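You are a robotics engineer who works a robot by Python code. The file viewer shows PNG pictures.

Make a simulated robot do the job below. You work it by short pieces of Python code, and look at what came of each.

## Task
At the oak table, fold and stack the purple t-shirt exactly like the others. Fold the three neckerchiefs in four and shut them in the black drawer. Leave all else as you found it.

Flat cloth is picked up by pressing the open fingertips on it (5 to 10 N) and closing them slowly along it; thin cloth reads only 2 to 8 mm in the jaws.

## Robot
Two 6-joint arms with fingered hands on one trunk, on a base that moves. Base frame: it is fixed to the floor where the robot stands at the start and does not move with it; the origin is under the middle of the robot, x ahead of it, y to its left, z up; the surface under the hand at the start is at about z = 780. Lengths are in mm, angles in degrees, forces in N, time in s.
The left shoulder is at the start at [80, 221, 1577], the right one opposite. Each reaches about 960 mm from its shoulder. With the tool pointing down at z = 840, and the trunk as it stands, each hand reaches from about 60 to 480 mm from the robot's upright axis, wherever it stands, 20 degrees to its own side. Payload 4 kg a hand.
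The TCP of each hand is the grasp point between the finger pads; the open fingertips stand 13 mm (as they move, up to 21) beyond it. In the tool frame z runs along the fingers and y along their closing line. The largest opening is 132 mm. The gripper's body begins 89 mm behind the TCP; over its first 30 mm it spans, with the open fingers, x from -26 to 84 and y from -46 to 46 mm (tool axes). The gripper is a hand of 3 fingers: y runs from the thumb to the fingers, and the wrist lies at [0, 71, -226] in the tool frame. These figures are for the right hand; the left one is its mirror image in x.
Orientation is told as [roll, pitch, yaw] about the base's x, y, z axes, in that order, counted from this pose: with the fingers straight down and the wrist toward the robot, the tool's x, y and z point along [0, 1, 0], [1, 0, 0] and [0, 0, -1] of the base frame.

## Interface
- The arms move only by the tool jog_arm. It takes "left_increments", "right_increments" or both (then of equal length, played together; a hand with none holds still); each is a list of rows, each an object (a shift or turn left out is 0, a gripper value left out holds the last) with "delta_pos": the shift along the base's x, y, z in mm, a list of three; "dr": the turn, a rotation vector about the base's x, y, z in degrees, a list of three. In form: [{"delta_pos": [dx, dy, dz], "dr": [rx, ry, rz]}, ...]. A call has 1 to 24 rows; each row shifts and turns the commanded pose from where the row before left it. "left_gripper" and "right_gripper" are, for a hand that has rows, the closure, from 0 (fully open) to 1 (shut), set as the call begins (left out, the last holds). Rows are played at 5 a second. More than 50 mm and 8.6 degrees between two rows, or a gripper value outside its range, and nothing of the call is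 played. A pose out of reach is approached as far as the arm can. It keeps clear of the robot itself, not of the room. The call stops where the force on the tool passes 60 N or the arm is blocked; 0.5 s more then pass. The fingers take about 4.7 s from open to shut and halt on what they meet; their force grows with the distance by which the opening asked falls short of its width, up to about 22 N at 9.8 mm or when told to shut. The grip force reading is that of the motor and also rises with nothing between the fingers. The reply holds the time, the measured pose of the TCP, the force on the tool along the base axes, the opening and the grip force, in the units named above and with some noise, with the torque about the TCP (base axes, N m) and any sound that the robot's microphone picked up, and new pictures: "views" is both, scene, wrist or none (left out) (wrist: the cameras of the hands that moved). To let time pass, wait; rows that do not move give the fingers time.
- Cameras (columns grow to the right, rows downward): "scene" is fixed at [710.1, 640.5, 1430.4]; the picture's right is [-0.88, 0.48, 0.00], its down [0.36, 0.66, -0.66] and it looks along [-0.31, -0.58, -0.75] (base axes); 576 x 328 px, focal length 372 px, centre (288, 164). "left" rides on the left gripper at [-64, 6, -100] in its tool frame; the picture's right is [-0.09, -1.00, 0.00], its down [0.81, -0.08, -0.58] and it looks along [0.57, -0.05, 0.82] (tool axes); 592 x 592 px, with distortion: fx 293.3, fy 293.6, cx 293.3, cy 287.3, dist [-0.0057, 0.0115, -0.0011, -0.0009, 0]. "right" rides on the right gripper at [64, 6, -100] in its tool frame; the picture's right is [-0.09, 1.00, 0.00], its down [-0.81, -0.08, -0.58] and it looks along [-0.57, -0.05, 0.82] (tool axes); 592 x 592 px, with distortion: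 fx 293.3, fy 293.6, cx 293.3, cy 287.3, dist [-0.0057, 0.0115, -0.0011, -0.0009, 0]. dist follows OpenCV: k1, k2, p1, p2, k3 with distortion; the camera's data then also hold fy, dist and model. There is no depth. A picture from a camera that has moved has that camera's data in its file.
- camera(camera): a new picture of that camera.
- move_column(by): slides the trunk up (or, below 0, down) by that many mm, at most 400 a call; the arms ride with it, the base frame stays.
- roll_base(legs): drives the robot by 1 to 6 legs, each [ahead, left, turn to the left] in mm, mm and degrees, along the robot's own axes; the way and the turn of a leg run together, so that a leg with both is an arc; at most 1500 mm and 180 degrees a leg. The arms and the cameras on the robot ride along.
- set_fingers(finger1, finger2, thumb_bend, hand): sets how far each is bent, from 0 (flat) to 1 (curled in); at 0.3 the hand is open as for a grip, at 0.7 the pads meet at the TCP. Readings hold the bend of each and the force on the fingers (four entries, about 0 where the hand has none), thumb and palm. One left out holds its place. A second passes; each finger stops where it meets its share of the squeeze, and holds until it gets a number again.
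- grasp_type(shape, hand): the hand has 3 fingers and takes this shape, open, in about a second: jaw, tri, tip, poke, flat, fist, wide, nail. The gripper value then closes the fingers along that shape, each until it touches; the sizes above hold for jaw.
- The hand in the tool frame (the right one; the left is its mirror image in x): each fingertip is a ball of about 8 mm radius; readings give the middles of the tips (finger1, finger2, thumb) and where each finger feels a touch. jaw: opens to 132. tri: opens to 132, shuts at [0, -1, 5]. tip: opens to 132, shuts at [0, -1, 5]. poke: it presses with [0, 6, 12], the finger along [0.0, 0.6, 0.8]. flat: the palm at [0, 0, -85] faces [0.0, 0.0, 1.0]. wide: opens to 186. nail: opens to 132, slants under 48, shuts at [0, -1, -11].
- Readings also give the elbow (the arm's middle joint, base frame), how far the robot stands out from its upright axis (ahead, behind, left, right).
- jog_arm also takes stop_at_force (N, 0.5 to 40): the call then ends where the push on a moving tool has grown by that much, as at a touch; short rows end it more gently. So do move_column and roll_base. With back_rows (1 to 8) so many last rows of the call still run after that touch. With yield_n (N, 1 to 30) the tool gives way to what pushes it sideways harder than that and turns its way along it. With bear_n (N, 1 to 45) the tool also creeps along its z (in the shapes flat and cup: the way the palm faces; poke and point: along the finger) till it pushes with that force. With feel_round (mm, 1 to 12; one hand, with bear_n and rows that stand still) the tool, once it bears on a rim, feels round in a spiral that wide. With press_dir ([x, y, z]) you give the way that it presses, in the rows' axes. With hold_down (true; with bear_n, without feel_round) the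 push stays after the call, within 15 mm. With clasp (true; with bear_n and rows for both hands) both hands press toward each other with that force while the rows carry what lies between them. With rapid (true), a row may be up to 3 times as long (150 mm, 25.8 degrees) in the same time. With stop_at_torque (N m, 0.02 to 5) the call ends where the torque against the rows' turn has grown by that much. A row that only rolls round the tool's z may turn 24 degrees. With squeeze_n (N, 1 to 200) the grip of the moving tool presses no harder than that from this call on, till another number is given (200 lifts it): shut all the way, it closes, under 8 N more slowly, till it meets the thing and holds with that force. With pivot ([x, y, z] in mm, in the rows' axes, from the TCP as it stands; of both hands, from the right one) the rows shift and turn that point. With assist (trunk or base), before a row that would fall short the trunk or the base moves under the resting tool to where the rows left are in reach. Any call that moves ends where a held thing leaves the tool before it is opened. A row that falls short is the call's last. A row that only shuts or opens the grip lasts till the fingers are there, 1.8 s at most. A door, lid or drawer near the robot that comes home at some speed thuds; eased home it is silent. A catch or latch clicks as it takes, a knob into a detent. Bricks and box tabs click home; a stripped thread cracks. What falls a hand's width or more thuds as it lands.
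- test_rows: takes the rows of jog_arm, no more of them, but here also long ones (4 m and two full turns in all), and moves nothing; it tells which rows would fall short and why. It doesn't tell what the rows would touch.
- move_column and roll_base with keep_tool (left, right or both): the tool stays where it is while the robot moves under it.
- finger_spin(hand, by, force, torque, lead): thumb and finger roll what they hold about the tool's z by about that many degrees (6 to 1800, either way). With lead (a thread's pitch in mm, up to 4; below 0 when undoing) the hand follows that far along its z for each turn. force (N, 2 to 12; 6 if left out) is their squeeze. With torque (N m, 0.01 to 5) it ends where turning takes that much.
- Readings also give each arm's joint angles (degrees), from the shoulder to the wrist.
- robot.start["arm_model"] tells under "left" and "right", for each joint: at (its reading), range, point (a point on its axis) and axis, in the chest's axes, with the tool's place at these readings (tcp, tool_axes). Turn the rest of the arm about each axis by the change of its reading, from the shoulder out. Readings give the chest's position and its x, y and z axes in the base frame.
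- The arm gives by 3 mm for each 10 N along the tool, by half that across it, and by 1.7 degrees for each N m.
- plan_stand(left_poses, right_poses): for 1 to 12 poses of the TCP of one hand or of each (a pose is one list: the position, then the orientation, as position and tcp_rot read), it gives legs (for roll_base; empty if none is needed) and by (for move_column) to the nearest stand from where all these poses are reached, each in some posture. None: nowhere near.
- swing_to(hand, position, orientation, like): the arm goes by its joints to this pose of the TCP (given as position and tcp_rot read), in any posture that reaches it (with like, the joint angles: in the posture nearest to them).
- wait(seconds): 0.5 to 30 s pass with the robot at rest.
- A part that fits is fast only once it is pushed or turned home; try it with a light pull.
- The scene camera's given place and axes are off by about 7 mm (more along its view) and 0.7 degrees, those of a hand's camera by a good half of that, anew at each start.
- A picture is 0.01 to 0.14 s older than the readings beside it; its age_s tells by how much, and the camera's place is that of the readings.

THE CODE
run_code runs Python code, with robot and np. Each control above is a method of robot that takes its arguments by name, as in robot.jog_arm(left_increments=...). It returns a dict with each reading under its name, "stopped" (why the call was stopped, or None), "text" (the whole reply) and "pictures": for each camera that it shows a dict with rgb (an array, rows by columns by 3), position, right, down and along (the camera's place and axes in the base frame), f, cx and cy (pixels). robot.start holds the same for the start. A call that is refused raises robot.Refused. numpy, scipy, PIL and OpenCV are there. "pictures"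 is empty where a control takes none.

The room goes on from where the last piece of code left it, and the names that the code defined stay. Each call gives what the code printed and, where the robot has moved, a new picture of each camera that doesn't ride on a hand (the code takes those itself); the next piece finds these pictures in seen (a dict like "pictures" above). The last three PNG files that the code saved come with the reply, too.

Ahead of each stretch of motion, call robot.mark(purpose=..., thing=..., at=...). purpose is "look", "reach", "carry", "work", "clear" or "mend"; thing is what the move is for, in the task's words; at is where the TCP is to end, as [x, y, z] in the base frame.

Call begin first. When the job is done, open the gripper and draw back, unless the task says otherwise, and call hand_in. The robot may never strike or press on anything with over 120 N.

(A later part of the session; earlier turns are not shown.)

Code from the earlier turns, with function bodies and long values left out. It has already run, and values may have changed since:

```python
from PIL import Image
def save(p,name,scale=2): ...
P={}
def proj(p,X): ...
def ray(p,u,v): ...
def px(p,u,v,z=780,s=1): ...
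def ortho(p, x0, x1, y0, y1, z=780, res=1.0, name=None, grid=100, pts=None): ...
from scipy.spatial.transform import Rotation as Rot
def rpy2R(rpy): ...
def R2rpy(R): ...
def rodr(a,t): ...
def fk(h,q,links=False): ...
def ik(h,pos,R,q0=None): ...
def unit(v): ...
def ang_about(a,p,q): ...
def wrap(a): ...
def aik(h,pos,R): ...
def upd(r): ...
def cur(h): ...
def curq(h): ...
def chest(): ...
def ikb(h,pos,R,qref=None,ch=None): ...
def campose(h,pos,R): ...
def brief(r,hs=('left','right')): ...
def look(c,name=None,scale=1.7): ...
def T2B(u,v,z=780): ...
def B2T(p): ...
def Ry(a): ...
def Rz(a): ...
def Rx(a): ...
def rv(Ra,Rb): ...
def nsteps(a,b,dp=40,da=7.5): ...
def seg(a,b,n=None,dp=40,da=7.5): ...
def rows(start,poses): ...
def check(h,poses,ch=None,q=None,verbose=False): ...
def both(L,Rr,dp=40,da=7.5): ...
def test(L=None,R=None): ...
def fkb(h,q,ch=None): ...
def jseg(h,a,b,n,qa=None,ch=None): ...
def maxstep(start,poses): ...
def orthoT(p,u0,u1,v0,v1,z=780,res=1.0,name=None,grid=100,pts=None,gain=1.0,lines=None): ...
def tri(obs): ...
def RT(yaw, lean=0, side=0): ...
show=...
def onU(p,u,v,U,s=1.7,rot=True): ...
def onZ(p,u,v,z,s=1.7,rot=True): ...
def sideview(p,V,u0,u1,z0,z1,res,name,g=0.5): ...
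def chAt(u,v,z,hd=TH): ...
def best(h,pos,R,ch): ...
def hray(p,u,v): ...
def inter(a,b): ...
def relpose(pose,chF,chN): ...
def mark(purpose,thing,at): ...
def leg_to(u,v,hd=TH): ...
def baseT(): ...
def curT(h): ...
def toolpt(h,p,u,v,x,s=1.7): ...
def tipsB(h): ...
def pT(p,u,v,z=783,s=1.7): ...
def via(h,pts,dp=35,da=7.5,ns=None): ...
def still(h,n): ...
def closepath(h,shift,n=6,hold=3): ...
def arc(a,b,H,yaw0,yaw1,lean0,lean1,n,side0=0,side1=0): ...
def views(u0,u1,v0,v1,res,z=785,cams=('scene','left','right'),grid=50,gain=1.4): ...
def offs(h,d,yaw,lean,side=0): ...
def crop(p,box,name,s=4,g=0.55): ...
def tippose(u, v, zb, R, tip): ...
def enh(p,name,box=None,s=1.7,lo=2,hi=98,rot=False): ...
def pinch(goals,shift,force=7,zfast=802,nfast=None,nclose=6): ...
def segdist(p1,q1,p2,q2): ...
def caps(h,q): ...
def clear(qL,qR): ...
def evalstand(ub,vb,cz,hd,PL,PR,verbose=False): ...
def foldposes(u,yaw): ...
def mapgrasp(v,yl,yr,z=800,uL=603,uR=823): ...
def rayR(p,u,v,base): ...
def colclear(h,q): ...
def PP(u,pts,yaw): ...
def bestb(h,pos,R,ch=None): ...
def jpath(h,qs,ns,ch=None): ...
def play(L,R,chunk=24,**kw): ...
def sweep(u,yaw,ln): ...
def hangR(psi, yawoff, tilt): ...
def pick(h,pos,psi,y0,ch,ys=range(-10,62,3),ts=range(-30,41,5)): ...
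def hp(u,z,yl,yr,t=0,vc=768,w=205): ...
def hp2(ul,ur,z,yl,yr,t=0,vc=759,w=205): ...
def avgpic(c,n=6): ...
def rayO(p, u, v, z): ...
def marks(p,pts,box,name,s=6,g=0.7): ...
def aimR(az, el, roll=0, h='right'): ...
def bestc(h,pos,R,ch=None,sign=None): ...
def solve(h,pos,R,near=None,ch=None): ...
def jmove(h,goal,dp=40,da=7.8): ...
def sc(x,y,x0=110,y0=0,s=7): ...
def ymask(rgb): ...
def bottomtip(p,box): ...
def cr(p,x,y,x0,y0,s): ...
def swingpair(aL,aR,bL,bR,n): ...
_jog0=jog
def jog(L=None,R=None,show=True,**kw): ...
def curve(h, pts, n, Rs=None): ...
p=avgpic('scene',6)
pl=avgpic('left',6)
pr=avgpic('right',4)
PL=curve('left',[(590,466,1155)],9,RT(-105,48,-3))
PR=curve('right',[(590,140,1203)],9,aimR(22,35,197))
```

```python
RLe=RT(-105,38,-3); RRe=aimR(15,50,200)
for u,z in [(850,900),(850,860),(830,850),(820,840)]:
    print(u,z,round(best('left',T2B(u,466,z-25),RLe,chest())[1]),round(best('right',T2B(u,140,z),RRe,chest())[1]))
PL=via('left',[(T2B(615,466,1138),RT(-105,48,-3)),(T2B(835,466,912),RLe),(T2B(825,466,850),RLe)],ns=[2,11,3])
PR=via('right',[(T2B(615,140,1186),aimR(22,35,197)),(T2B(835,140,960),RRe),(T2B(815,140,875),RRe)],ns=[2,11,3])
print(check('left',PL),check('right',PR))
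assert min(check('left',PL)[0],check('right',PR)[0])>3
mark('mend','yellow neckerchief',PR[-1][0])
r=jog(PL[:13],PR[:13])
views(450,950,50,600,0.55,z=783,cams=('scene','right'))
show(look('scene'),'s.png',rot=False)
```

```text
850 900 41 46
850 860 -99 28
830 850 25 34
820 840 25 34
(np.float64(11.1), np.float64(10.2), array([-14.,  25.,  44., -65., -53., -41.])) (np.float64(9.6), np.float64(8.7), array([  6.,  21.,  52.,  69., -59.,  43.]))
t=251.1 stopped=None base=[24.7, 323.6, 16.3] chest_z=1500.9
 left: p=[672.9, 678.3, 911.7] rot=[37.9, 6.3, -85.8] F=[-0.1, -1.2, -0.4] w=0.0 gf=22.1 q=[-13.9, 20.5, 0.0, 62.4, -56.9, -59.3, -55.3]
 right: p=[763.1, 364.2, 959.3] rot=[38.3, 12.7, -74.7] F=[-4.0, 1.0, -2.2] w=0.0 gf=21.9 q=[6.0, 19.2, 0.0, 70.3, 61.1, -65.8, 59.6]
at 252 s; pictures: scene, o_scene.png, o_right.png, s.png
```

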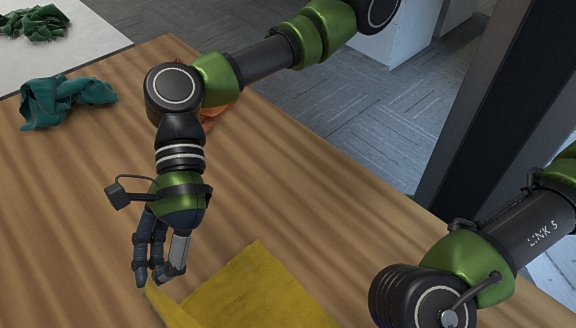

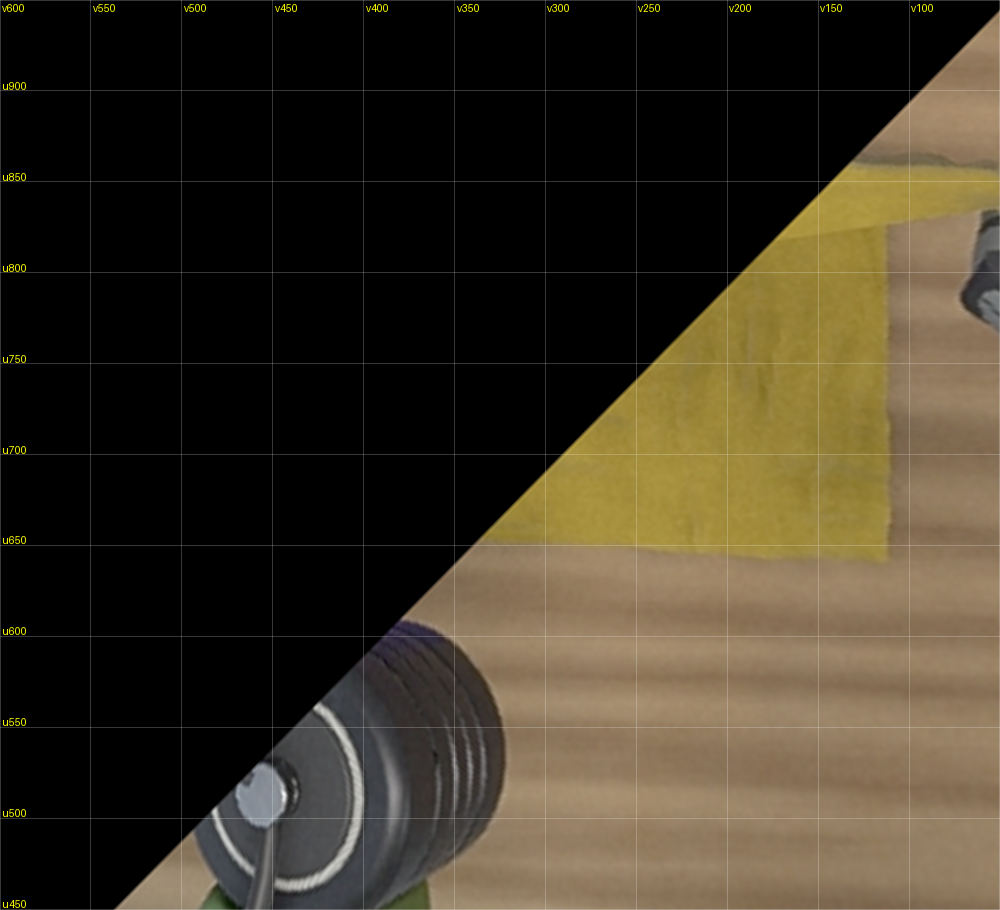

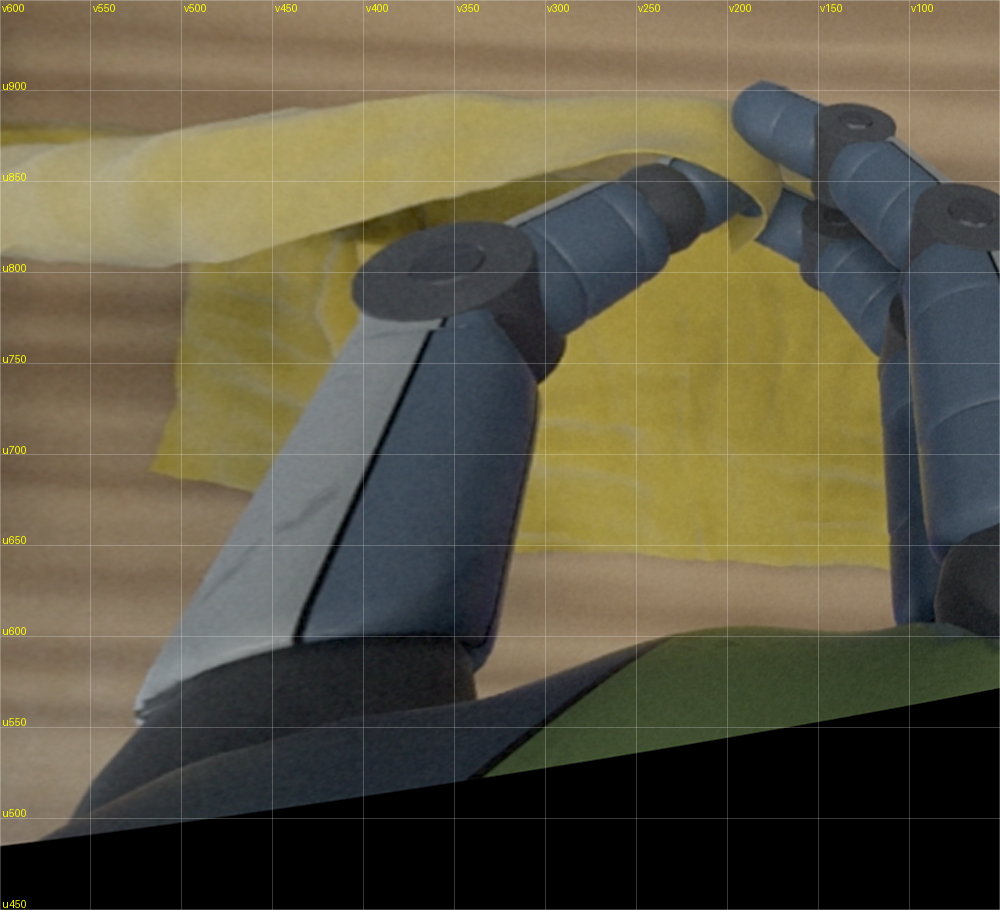

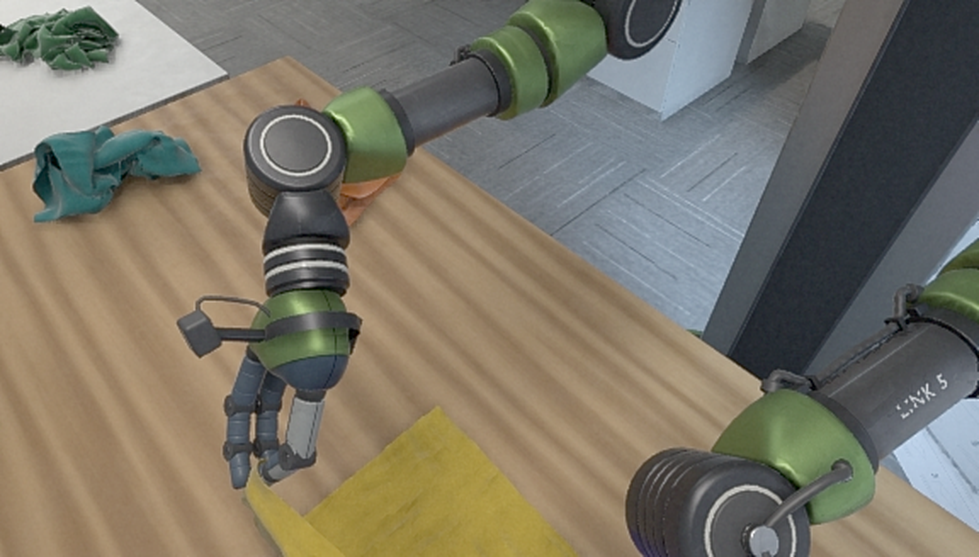

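```python
mark('clear','yellow neckerchief',PR[-1][0])
r=jog(via('left',[(T2B(830,466,860),RLe)],ns=[3]),via('right',[(T2B(825,140,880),RRe)],ns=[3]),show=False)
r=jog(via('left',[(T2B(828,466,866),RLe)],ns=[6]),via('right',[(T2B(823,140,886),RRe)],ns=[6]),left_gripper=0.71,right_gripper=0.71,show=False)
mark('reach','yellow neckerchief',T2B(653,145,796))
PL=curve('left',[(780,470,905),(699,479,850)],9,RT(-100,3,0))
PR=curve('right',[(760,142,915),(653,145,850)],9,RT(-92,3,0))
print(check('left',PL),check('right',PR))
r=jog(PL,PR)
views(580,900,60,580,0.5,z=782,cams=('scene','left','right'))
```

```text
(np.float64(31.5), np.float64(9.1), array([-14.,  20.,  61., -41., -83., -80.])) (np.float64(31.3), np.float64(9.4), array([  1.,  11.,  74.,  40., -84.,  86.]))
t=257.6 stopped=None base=[24.7, 323.6, 16.3] chest_z=1500.9
 left: p=[539.3, 653.2, 850.0] rot=[3.1, 0.5, -84.0] F=[0.4, -0.6, 0.4] w=38.2 gf=0.0 q=[-13.8, 19.7, 0.0, 62.3, -40.9, -83.9, -80.0]
 right: p=[587.5, 320.1, 850.6] rot=[3.3, 0.1, -76.2] F=[-0.4, -0.3, -0.4] w=38.9 gf=0.0 q=[1.4, 10.5, 0.0, 75.5, 40.3, -83.7, 85.9]
at 258 s; pictures: scene, o_scene.png, o_left.png, o_right.png
```

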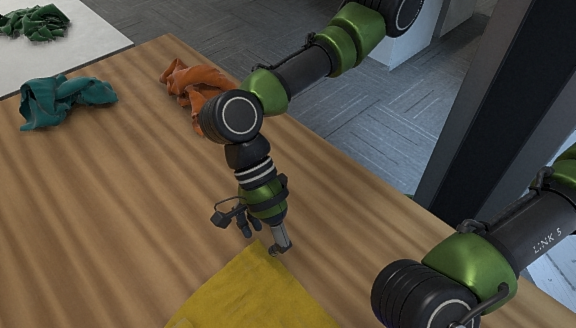

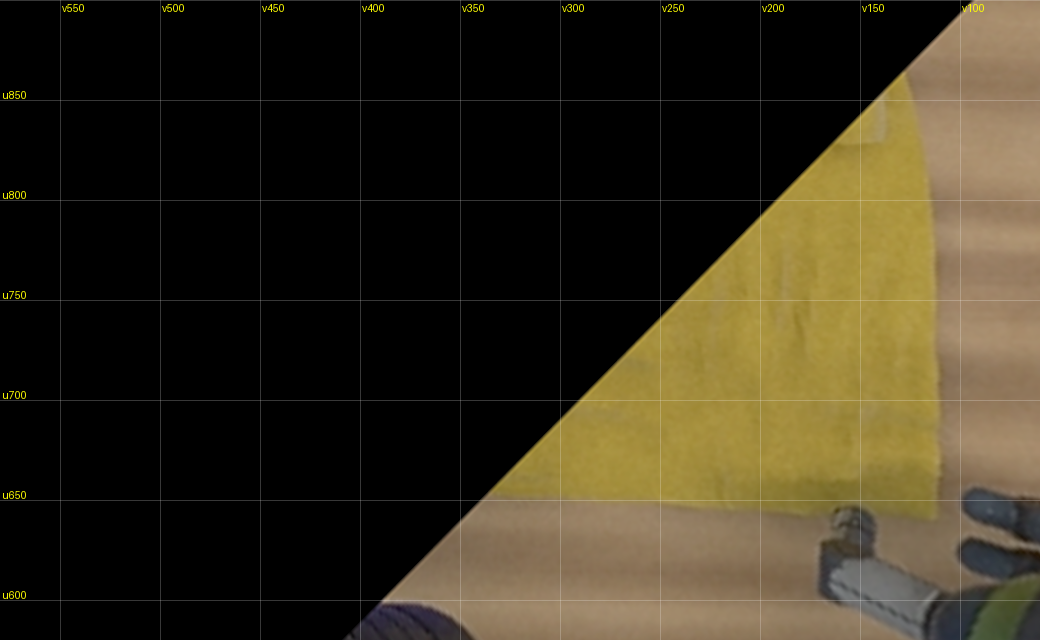

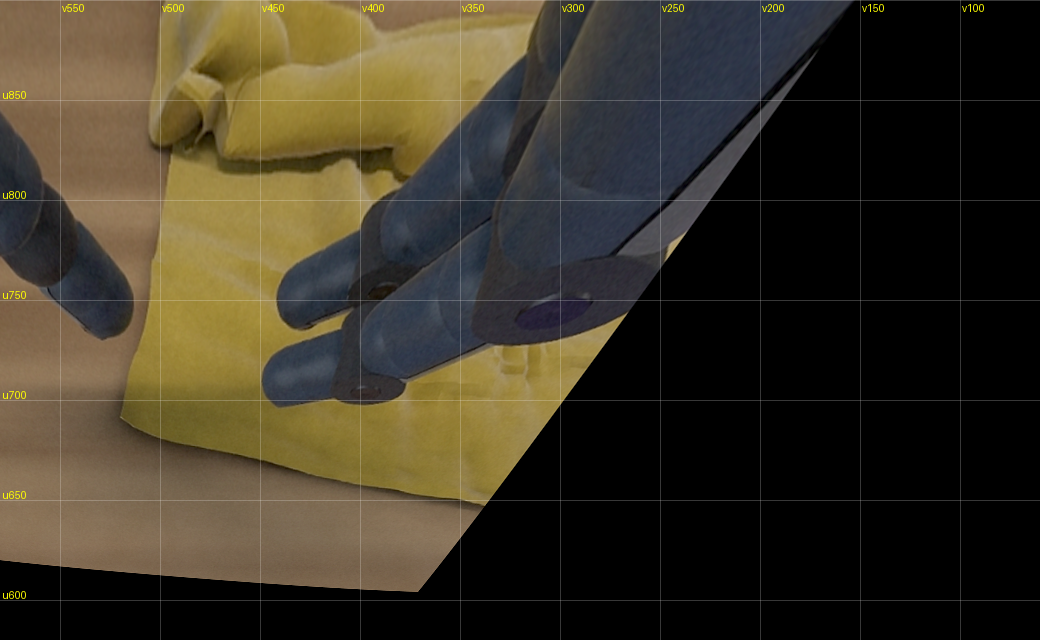

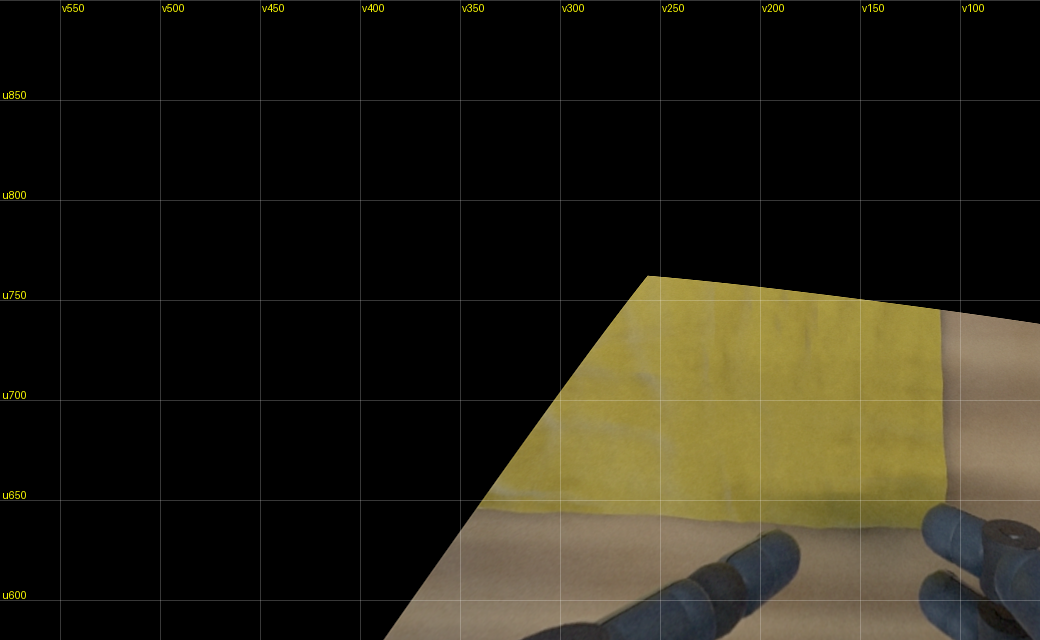

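```python
mark('reach','yellow neckerchief',T2B(652,143,795))
r=pinch({'left':(695,482.5,RT(-103,0,0)),'right':(652,143,RT(-90,0,0))},{'left':19,'right':-19},force=8,zfast=801)
print(curT('left'),curT('right'))
for c in ('left','right'): show(look(c),c[0]+'.png',rot=(c=='left'))
```

```text
left pressed [695.6 482.4 794.3] [-2.2, -0.4, 12.2]
right pressed [651.7 142.2 794.9] [-1.5, -0.6, 8.4]
t=262.8 stopped=None base=[24.7, 323.6, 16.3] chest_z=1500.9
 left: p=[537.6, 636.1, 794.1] rot=[0.0, 0.0, -87.1] F=[0.0, -0.9, 5.0] w=0.4 gf=22.0 q=[-15.4, 25.9, 0.0, 42.8, -41.7, -75.1, -74.3]
 right: p=[582.8, 335.3, 795.2] rot=[-0.1, 0.3, -73.9] F=[-0.9, 0.2, 8.9] w=0.0 gf=22.0 q=[-0.5, 16.4, 0.0, 57.6, 41.5, -77.5, 79.9]
[692.1 463.3 794.1] [652.6 161.7 795.2]
at 263 s; pictures: scene, l.png, r.png
```

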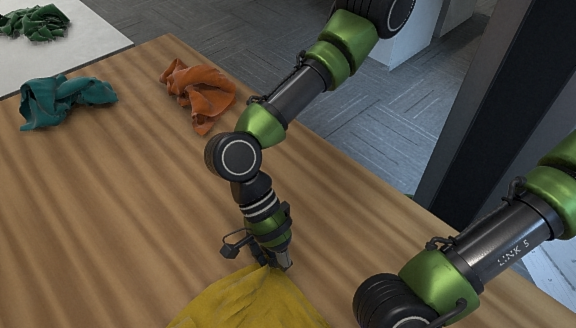

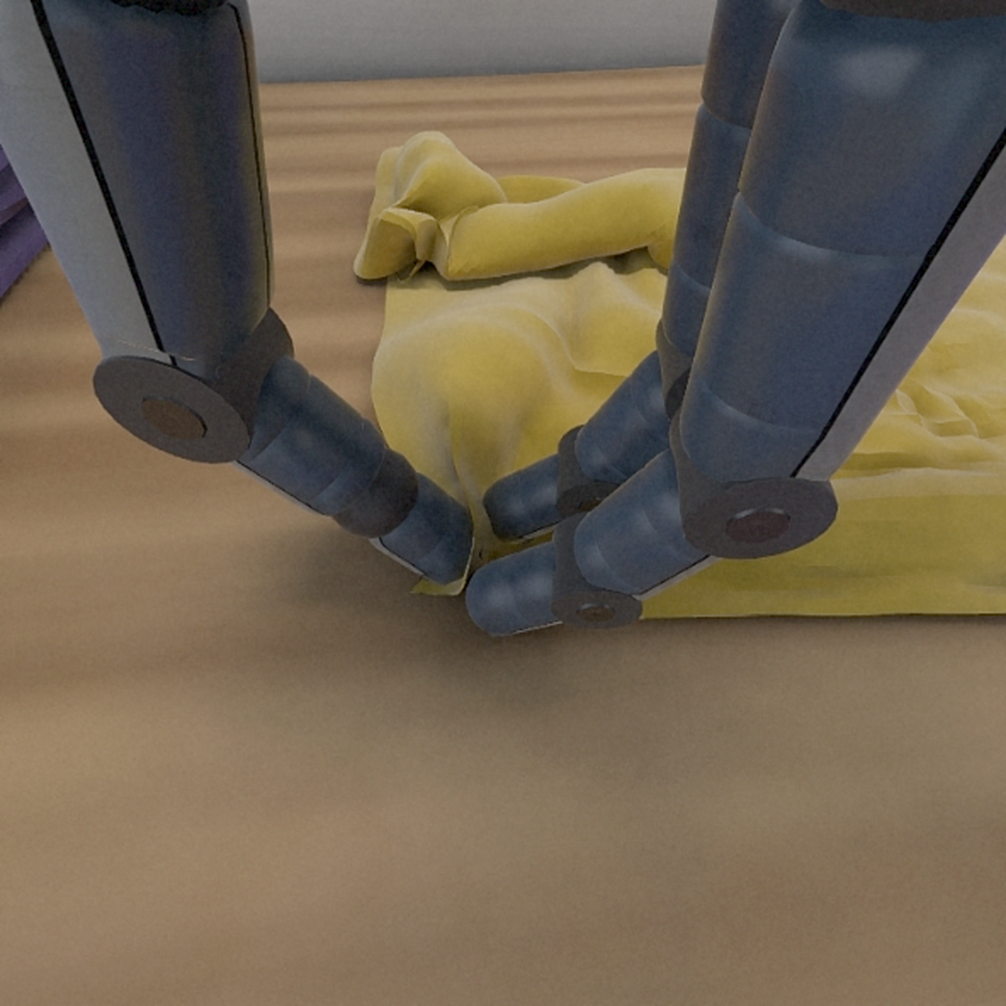

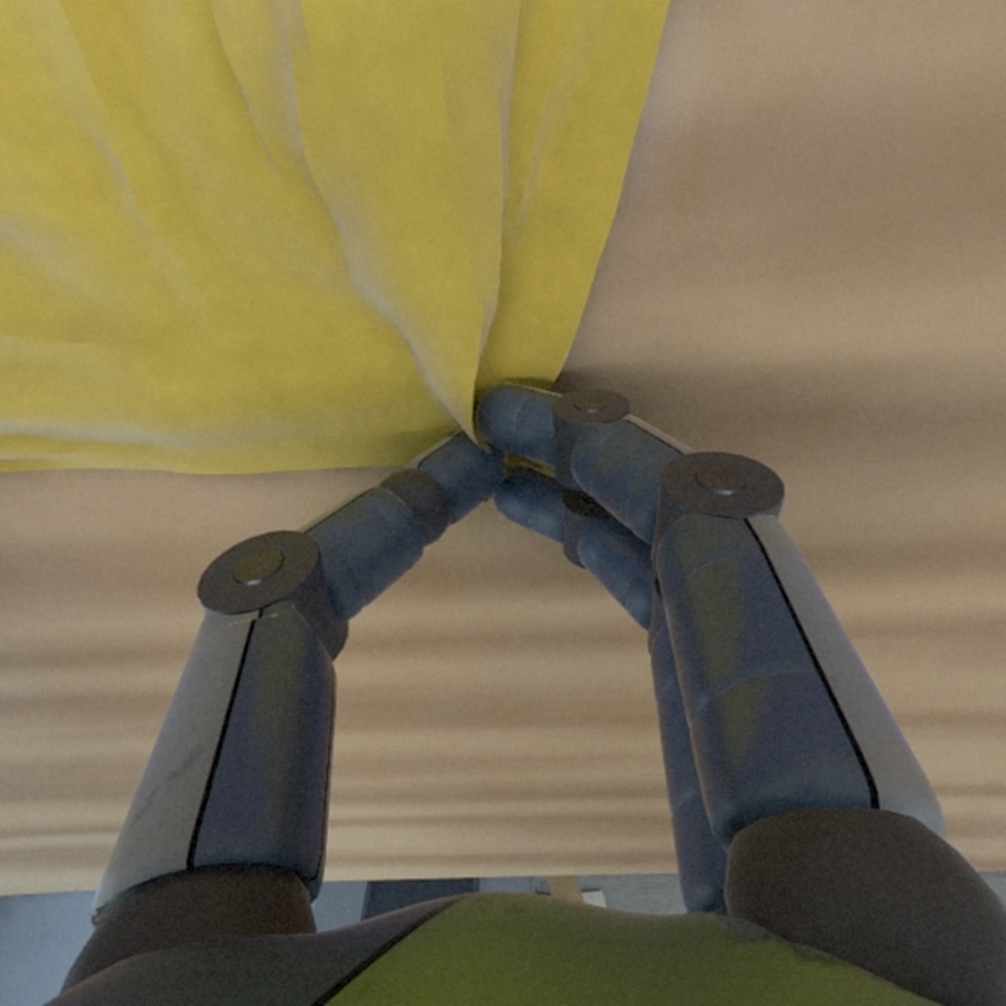

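```python
RLh=RT(-100,50,0); RRh=aimR(18,36,197)
PL=curve('left',[(660,463,900),(592,462,1212)],15,RLh)
PR=curve('right',[(635,160,900),(592,157,1212)],15,RRh)
print(check('left',PL),check('right',PR),[round(np.linalg.norm(a[0]-b[0])) for a,b in zip(PL,PR)])
assert min(check('left',PL)[0],check('right',PR)[0])>2
mark('work','yellow neckerchief',PR[-1][0])
r=jog(PL,PR)
for c in ('left','right','scene'): show(look(c),c[0]+'.png',rot=(c=='left'))
```

```text
(np.float64(4.3), np.float64(14.6), array([-31.,  -6., 143., -63., -98., -83.])) (np.float64(3.7), np.float64(10.4), array([ 12., -11., 143.,  64., -88.,  82.])) [304, 304, 304, 304, 304, 304, 304, 304, 304, 305, 305, 305, 305, 305, 305]
t=266.6 stopped=None base=[24.7, 323.6, 16.3] chest_z=1500.9
 left: p=[440.6, 607.6, 1209.9] rot=[49.6, 7.6, -80.4] F=[-0.3, -1.0, -0.7] w=0.7 gf=21.8 q=[-31.5, -6.7, 0.0, 143.2, -63.1, -97.7, -82.0]
 right: p=[525.2, 313.3, 1208.5] rot=[52.7, 13.8, -66.6] F=[-3.8, 0.8, -2.4] w=0.0 gf=21.8 q=[12.7, -12.1, 0.0, 143.6, 64.1, -87.5, 81.1]
at 269 s; pictures: scene, l.png, r.png, s.png
```

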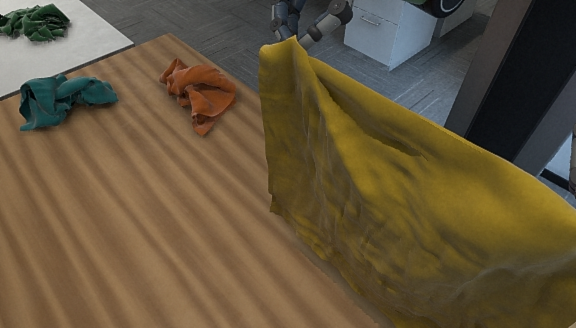

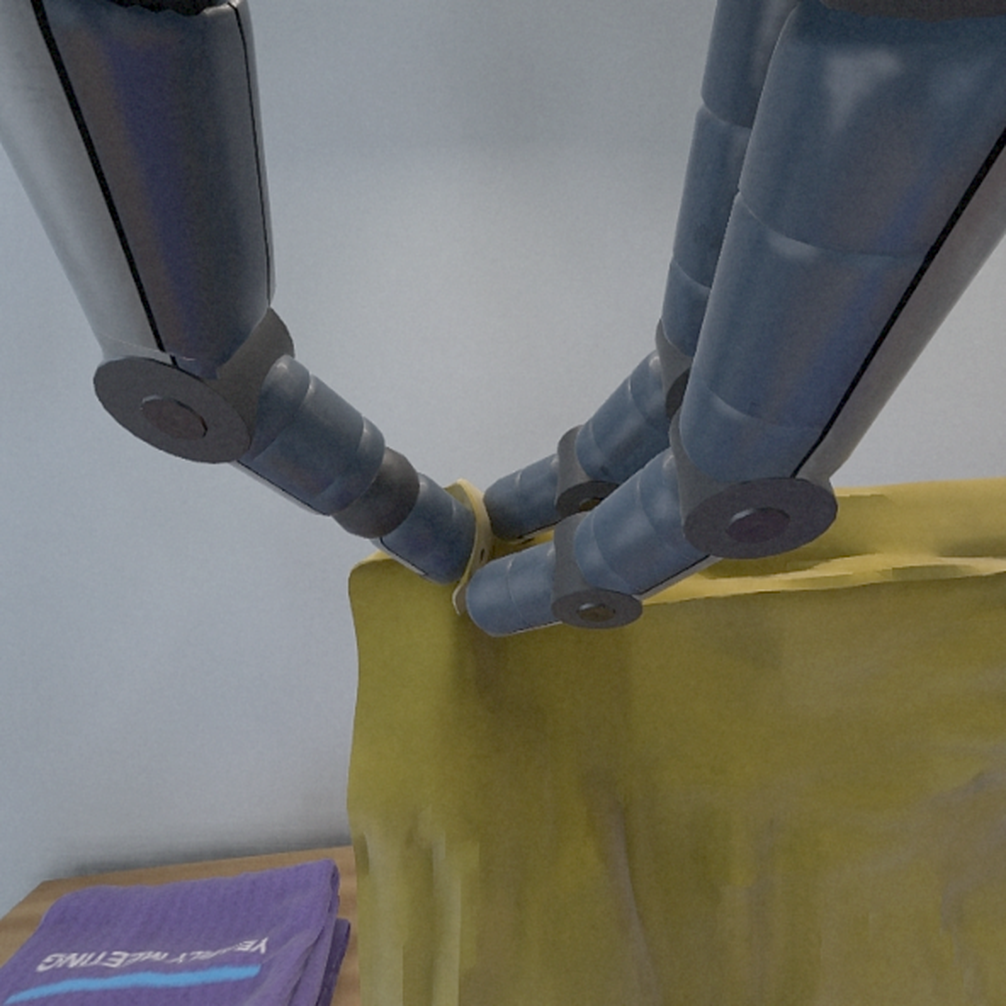

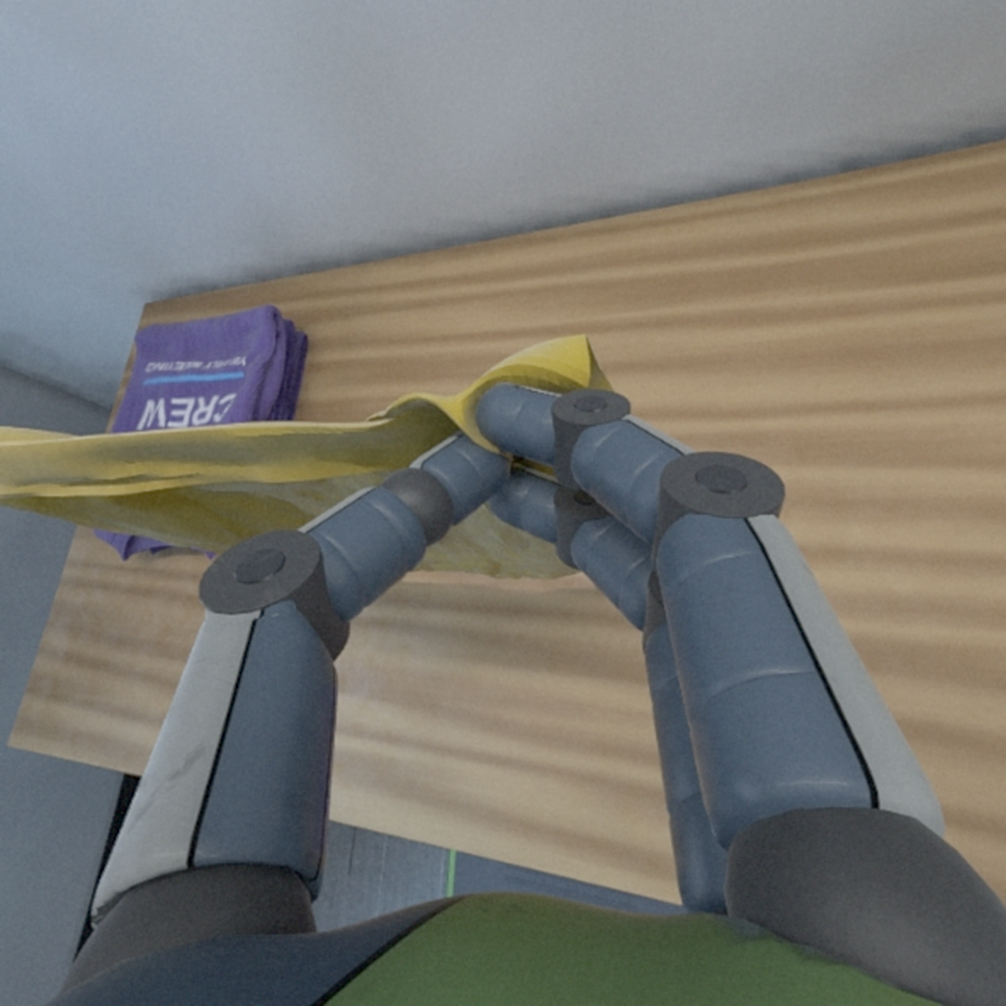

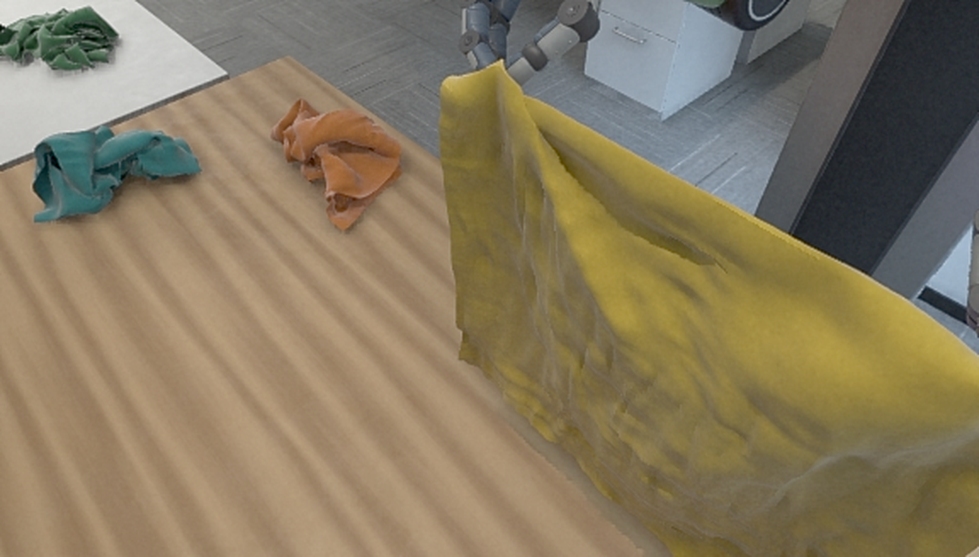

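```python
RLe=RT(-95,36,0); RRe=aimR(12,52,198)
PL=via('left',[(T2B(612,462,1180),RLh),(T2B(838,462,952),RLe)],ns=[2,11])
PR=via('right',[(T2B(612,157,1180),RRh),(T2B(838,157,952),RRe)],ns=[2,11])
print(check('left',PL),check('right',PR))
mark('work','yellow neckerchief',PR[-1][0])
r=jog(PL,PR)
views(520,950,50,600,0.55,z=783,cams=('scene','left','right'))
```

```text
(np.float64(7.1), np.float64(9.8), array([-15.,  24.,  64., -52., -71., -57.])) (np.float64(7.0), np.float64(9.2), array([  3.,  21.,  67.,  58., -62.,  62.]))
t=271.9 stopped=None base=[24.7, 323.6, 16.3] chest_z=1500.9
 left: p=[678.5, 674.9, 952.0] rot=[35.8, 3.0, -78.0] F=[-0.9, -1.3, -0.6] w=0.7 gf=21.6 q=[-15.1, 23.4, 0.0, 66.4, -52.0, -71.6, -57.2]
 right: p=[762.7, 382.2, 952.0] rot=[36.7, 10.8, -76.1] F=[-3.4, 0.9, -1.7] w=0.0 gf=21.7 q=[3.1, 20.2, 0.0, 68.9, 57.8, -62.9, 62.9]
at 273 s; pictures: scene, o_scene.png, o_left.png, o_right.png
```

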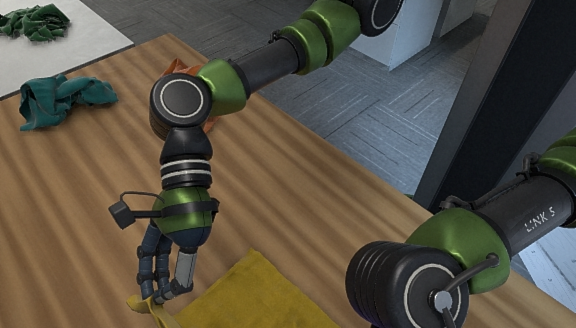

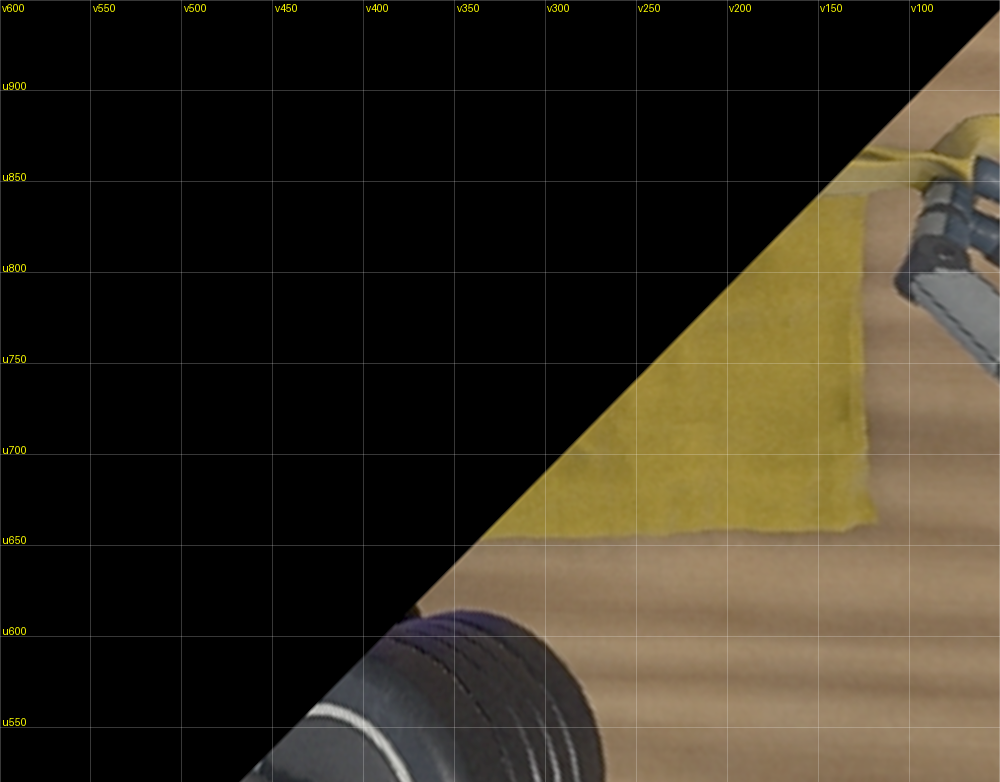

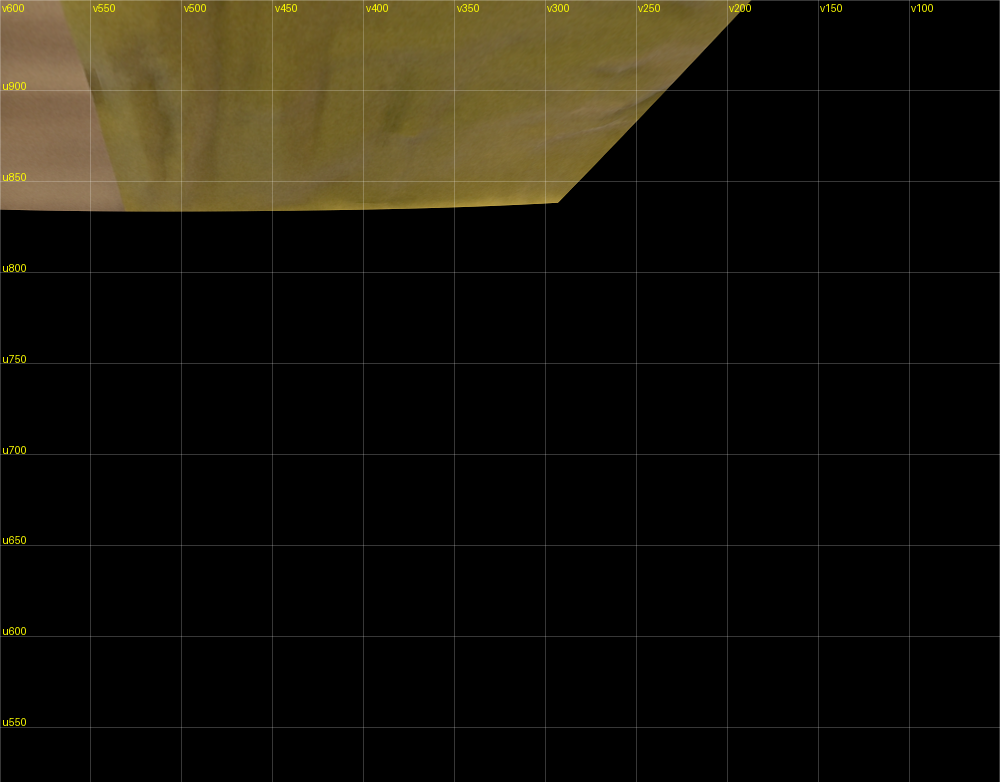

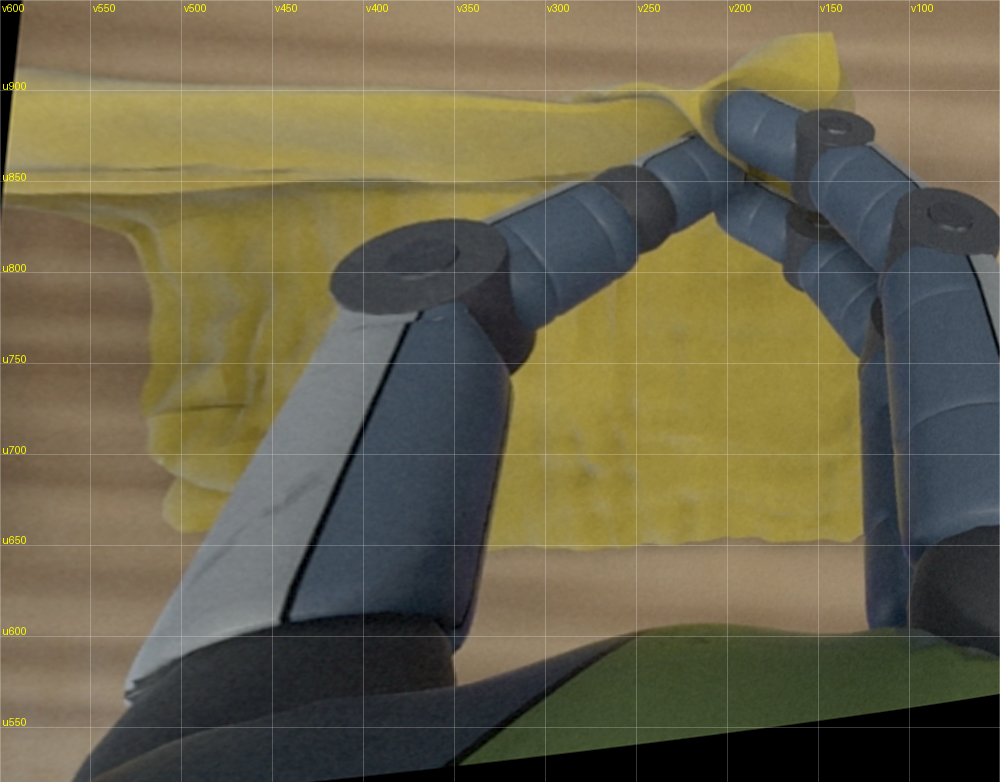

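```python
pr=avgpic('right',8); q=proj(pr,T2B(690,500,783)); print(q)
x,y=int(q[0]),int(q[1]); crop(pr,(max(0,x-70),y-70,x+90,y+60),'r.png',6,0.7)
```

```text
[ 68.30179102 437.73552644]
at 273 s; pictures: r.png
```

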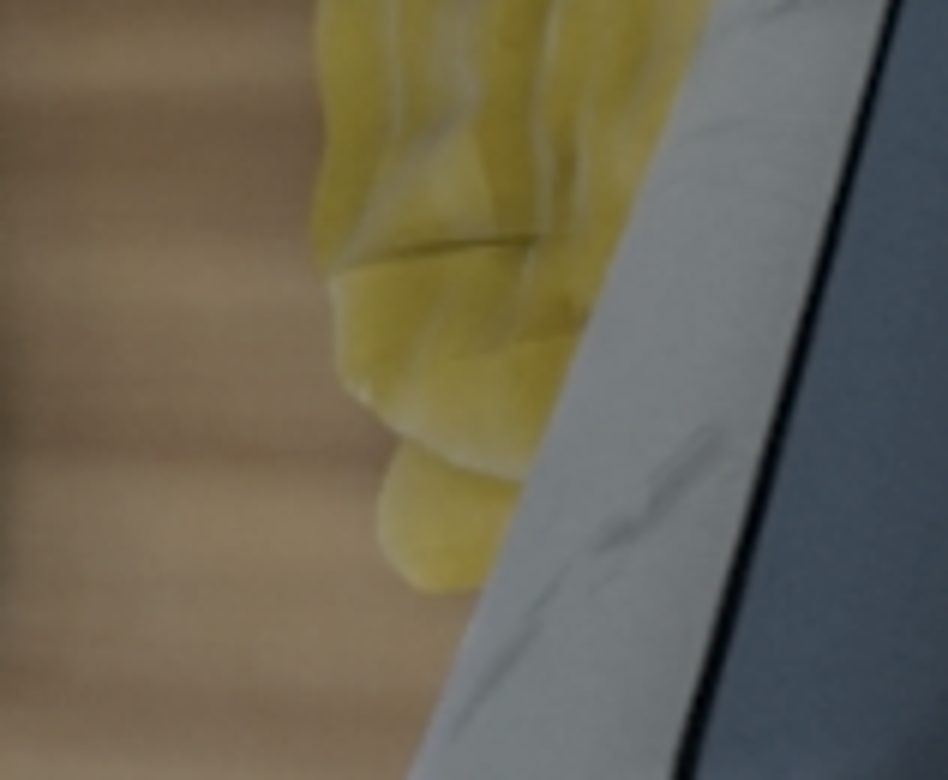

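```python
PL=curve('left',[(760,467,925),(690,472,862),(664,473,822)],10,RT(-90,0,0))
PR=curve('right',[(760,162,925),(690,167,862),(666,168,822)],10,RT(-90,0,0))
print(check('left',PL),check('right',PR))
mark('work','yellow neckerchief',T2B(667,168,797))
r=jog(PL,PR)
views(580,900,60,580,0.5,z=784,cams=('scene','left','right'))
```

```text
(np.float64(25.6), np.float64(5.7), array([-15.,  20.,  57., -38., -89., -70.])) (np.float64(34.8), np.float64(5.6), array([ -1.,  17.,  61.,  41., -80.,  84.]))
t=275.8 stopped=None base=[24.7, 323.6, 16.3] chest_z=1500.9
 left: p=[508.0, 637.8, 821.6] rot=[0.0, -0.1, -74.0] F=[1.2, -0.7, 0.4] w=0.7 gf=22.3 q=[-14.9, 19.7, 0.0, 57.6, -38.4, -89.4, -70.5]
 right: p=[594.3, 345.2, 822.1] rot=[-0.4, 0.2, -74.3] F=[-0.3, 1.1, 0.6] w=0.0 gf=22.0 q=[-1.3, 17.0, 0.0, 61.6, 40.8, -80.4, 84.1]
at 276 s; pictures: scene, o_scene.png, o_left.png, o_right.png
```

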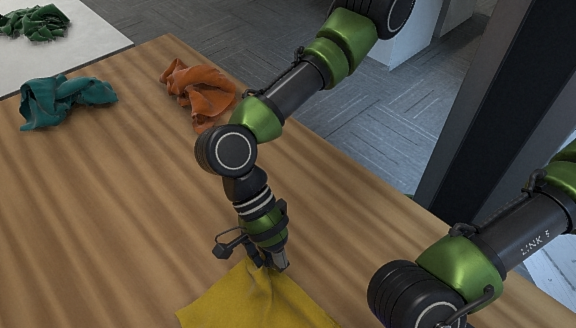

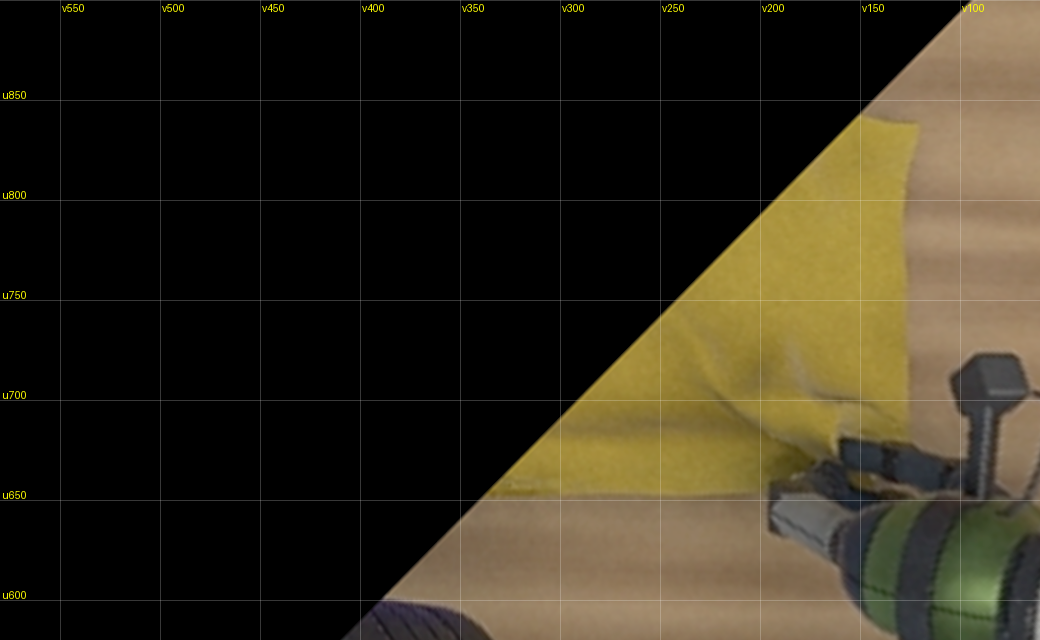

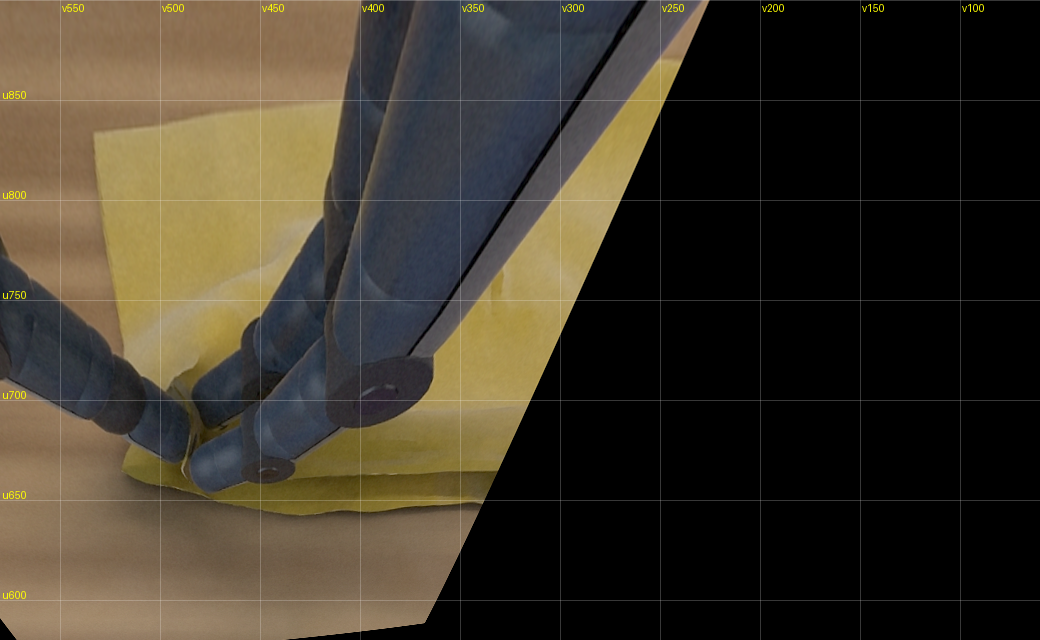

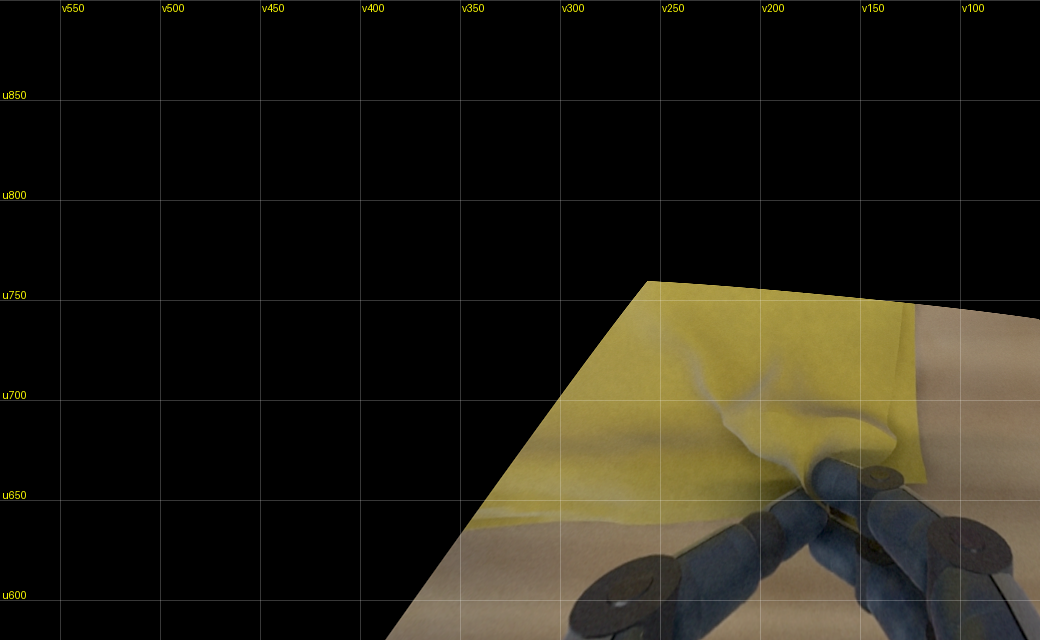

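```python
def unpinch(goals,shift,force=2.5,zfast=801,opening=0.71,n=6,nfast=3):
    paths={h:seg(cur(h),(T2B(g[0],g[1],zfast),g[2]),nfast) for h,g in goals.items()}
    r=jog(paths.get('left'),paths.get('right'),show=False)
    if r['stopped']: print(r['stopped']); return r
    r=jog(*[still(h,4) if h in goals else None for h in('left','right')],bear_n=force,press_dir=[0,0,-1],show=False)
    for h in goals: print(h,'pressed',curT(h),r[h+'_ft_force'])
    kw={h+'_gripper':opening for h in goals}
    return jog(*[closepath(h,shift[h],n,1) if h in goals else None for h in('left','right')],bear_n=force,press_dir=[0,0,-1],**kw)
mark('clear','yellow neckerchief',T2B(664,145,797))
r=unpinch({'left':(663,468,RT(-90,0,0)),'right':(665,163,RT(-90,0,0))},{'left':-18,'right':18})
print(curT('left'),curT('right'))
for c in ('left','right'): show(look(c),c[0]+'.png',rot=(c=='left'))
```

```text
left pressed [663.4 468.3 800.3] [0.8, -0.3, 0.9]
right pressed [665.5 163.  798.4] [-0.2, 0.4, 0.4]
t=280.2 stopped=None base=[24.7, 323.6, 16.3] chest_z=1501.0
 left: p=[503.6, 650.6, 797.5] rot=[0.0, 0.0, -74.0] F=[0.1, -0.2, 0.3] w=38.2 gf=0.0 q=[-13.4, 21.0, 0.0, 51.3, -39.0, -84.6, -68.5]
 right: p=[599.3, 322.8, 795.4] rot=[-0.1, -0.1, -73.8] F=[-0.8, 0.9, 1.9] w=38.2 gf=0.1 q=[1.4, 18.7, 0.0, 54.5, 41.0, -78.1, 77.9]
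[663.4 486.6 797.5] [665.1 145.1 795.4]
at 280 s; pictures: scene, l.png, r.png
```

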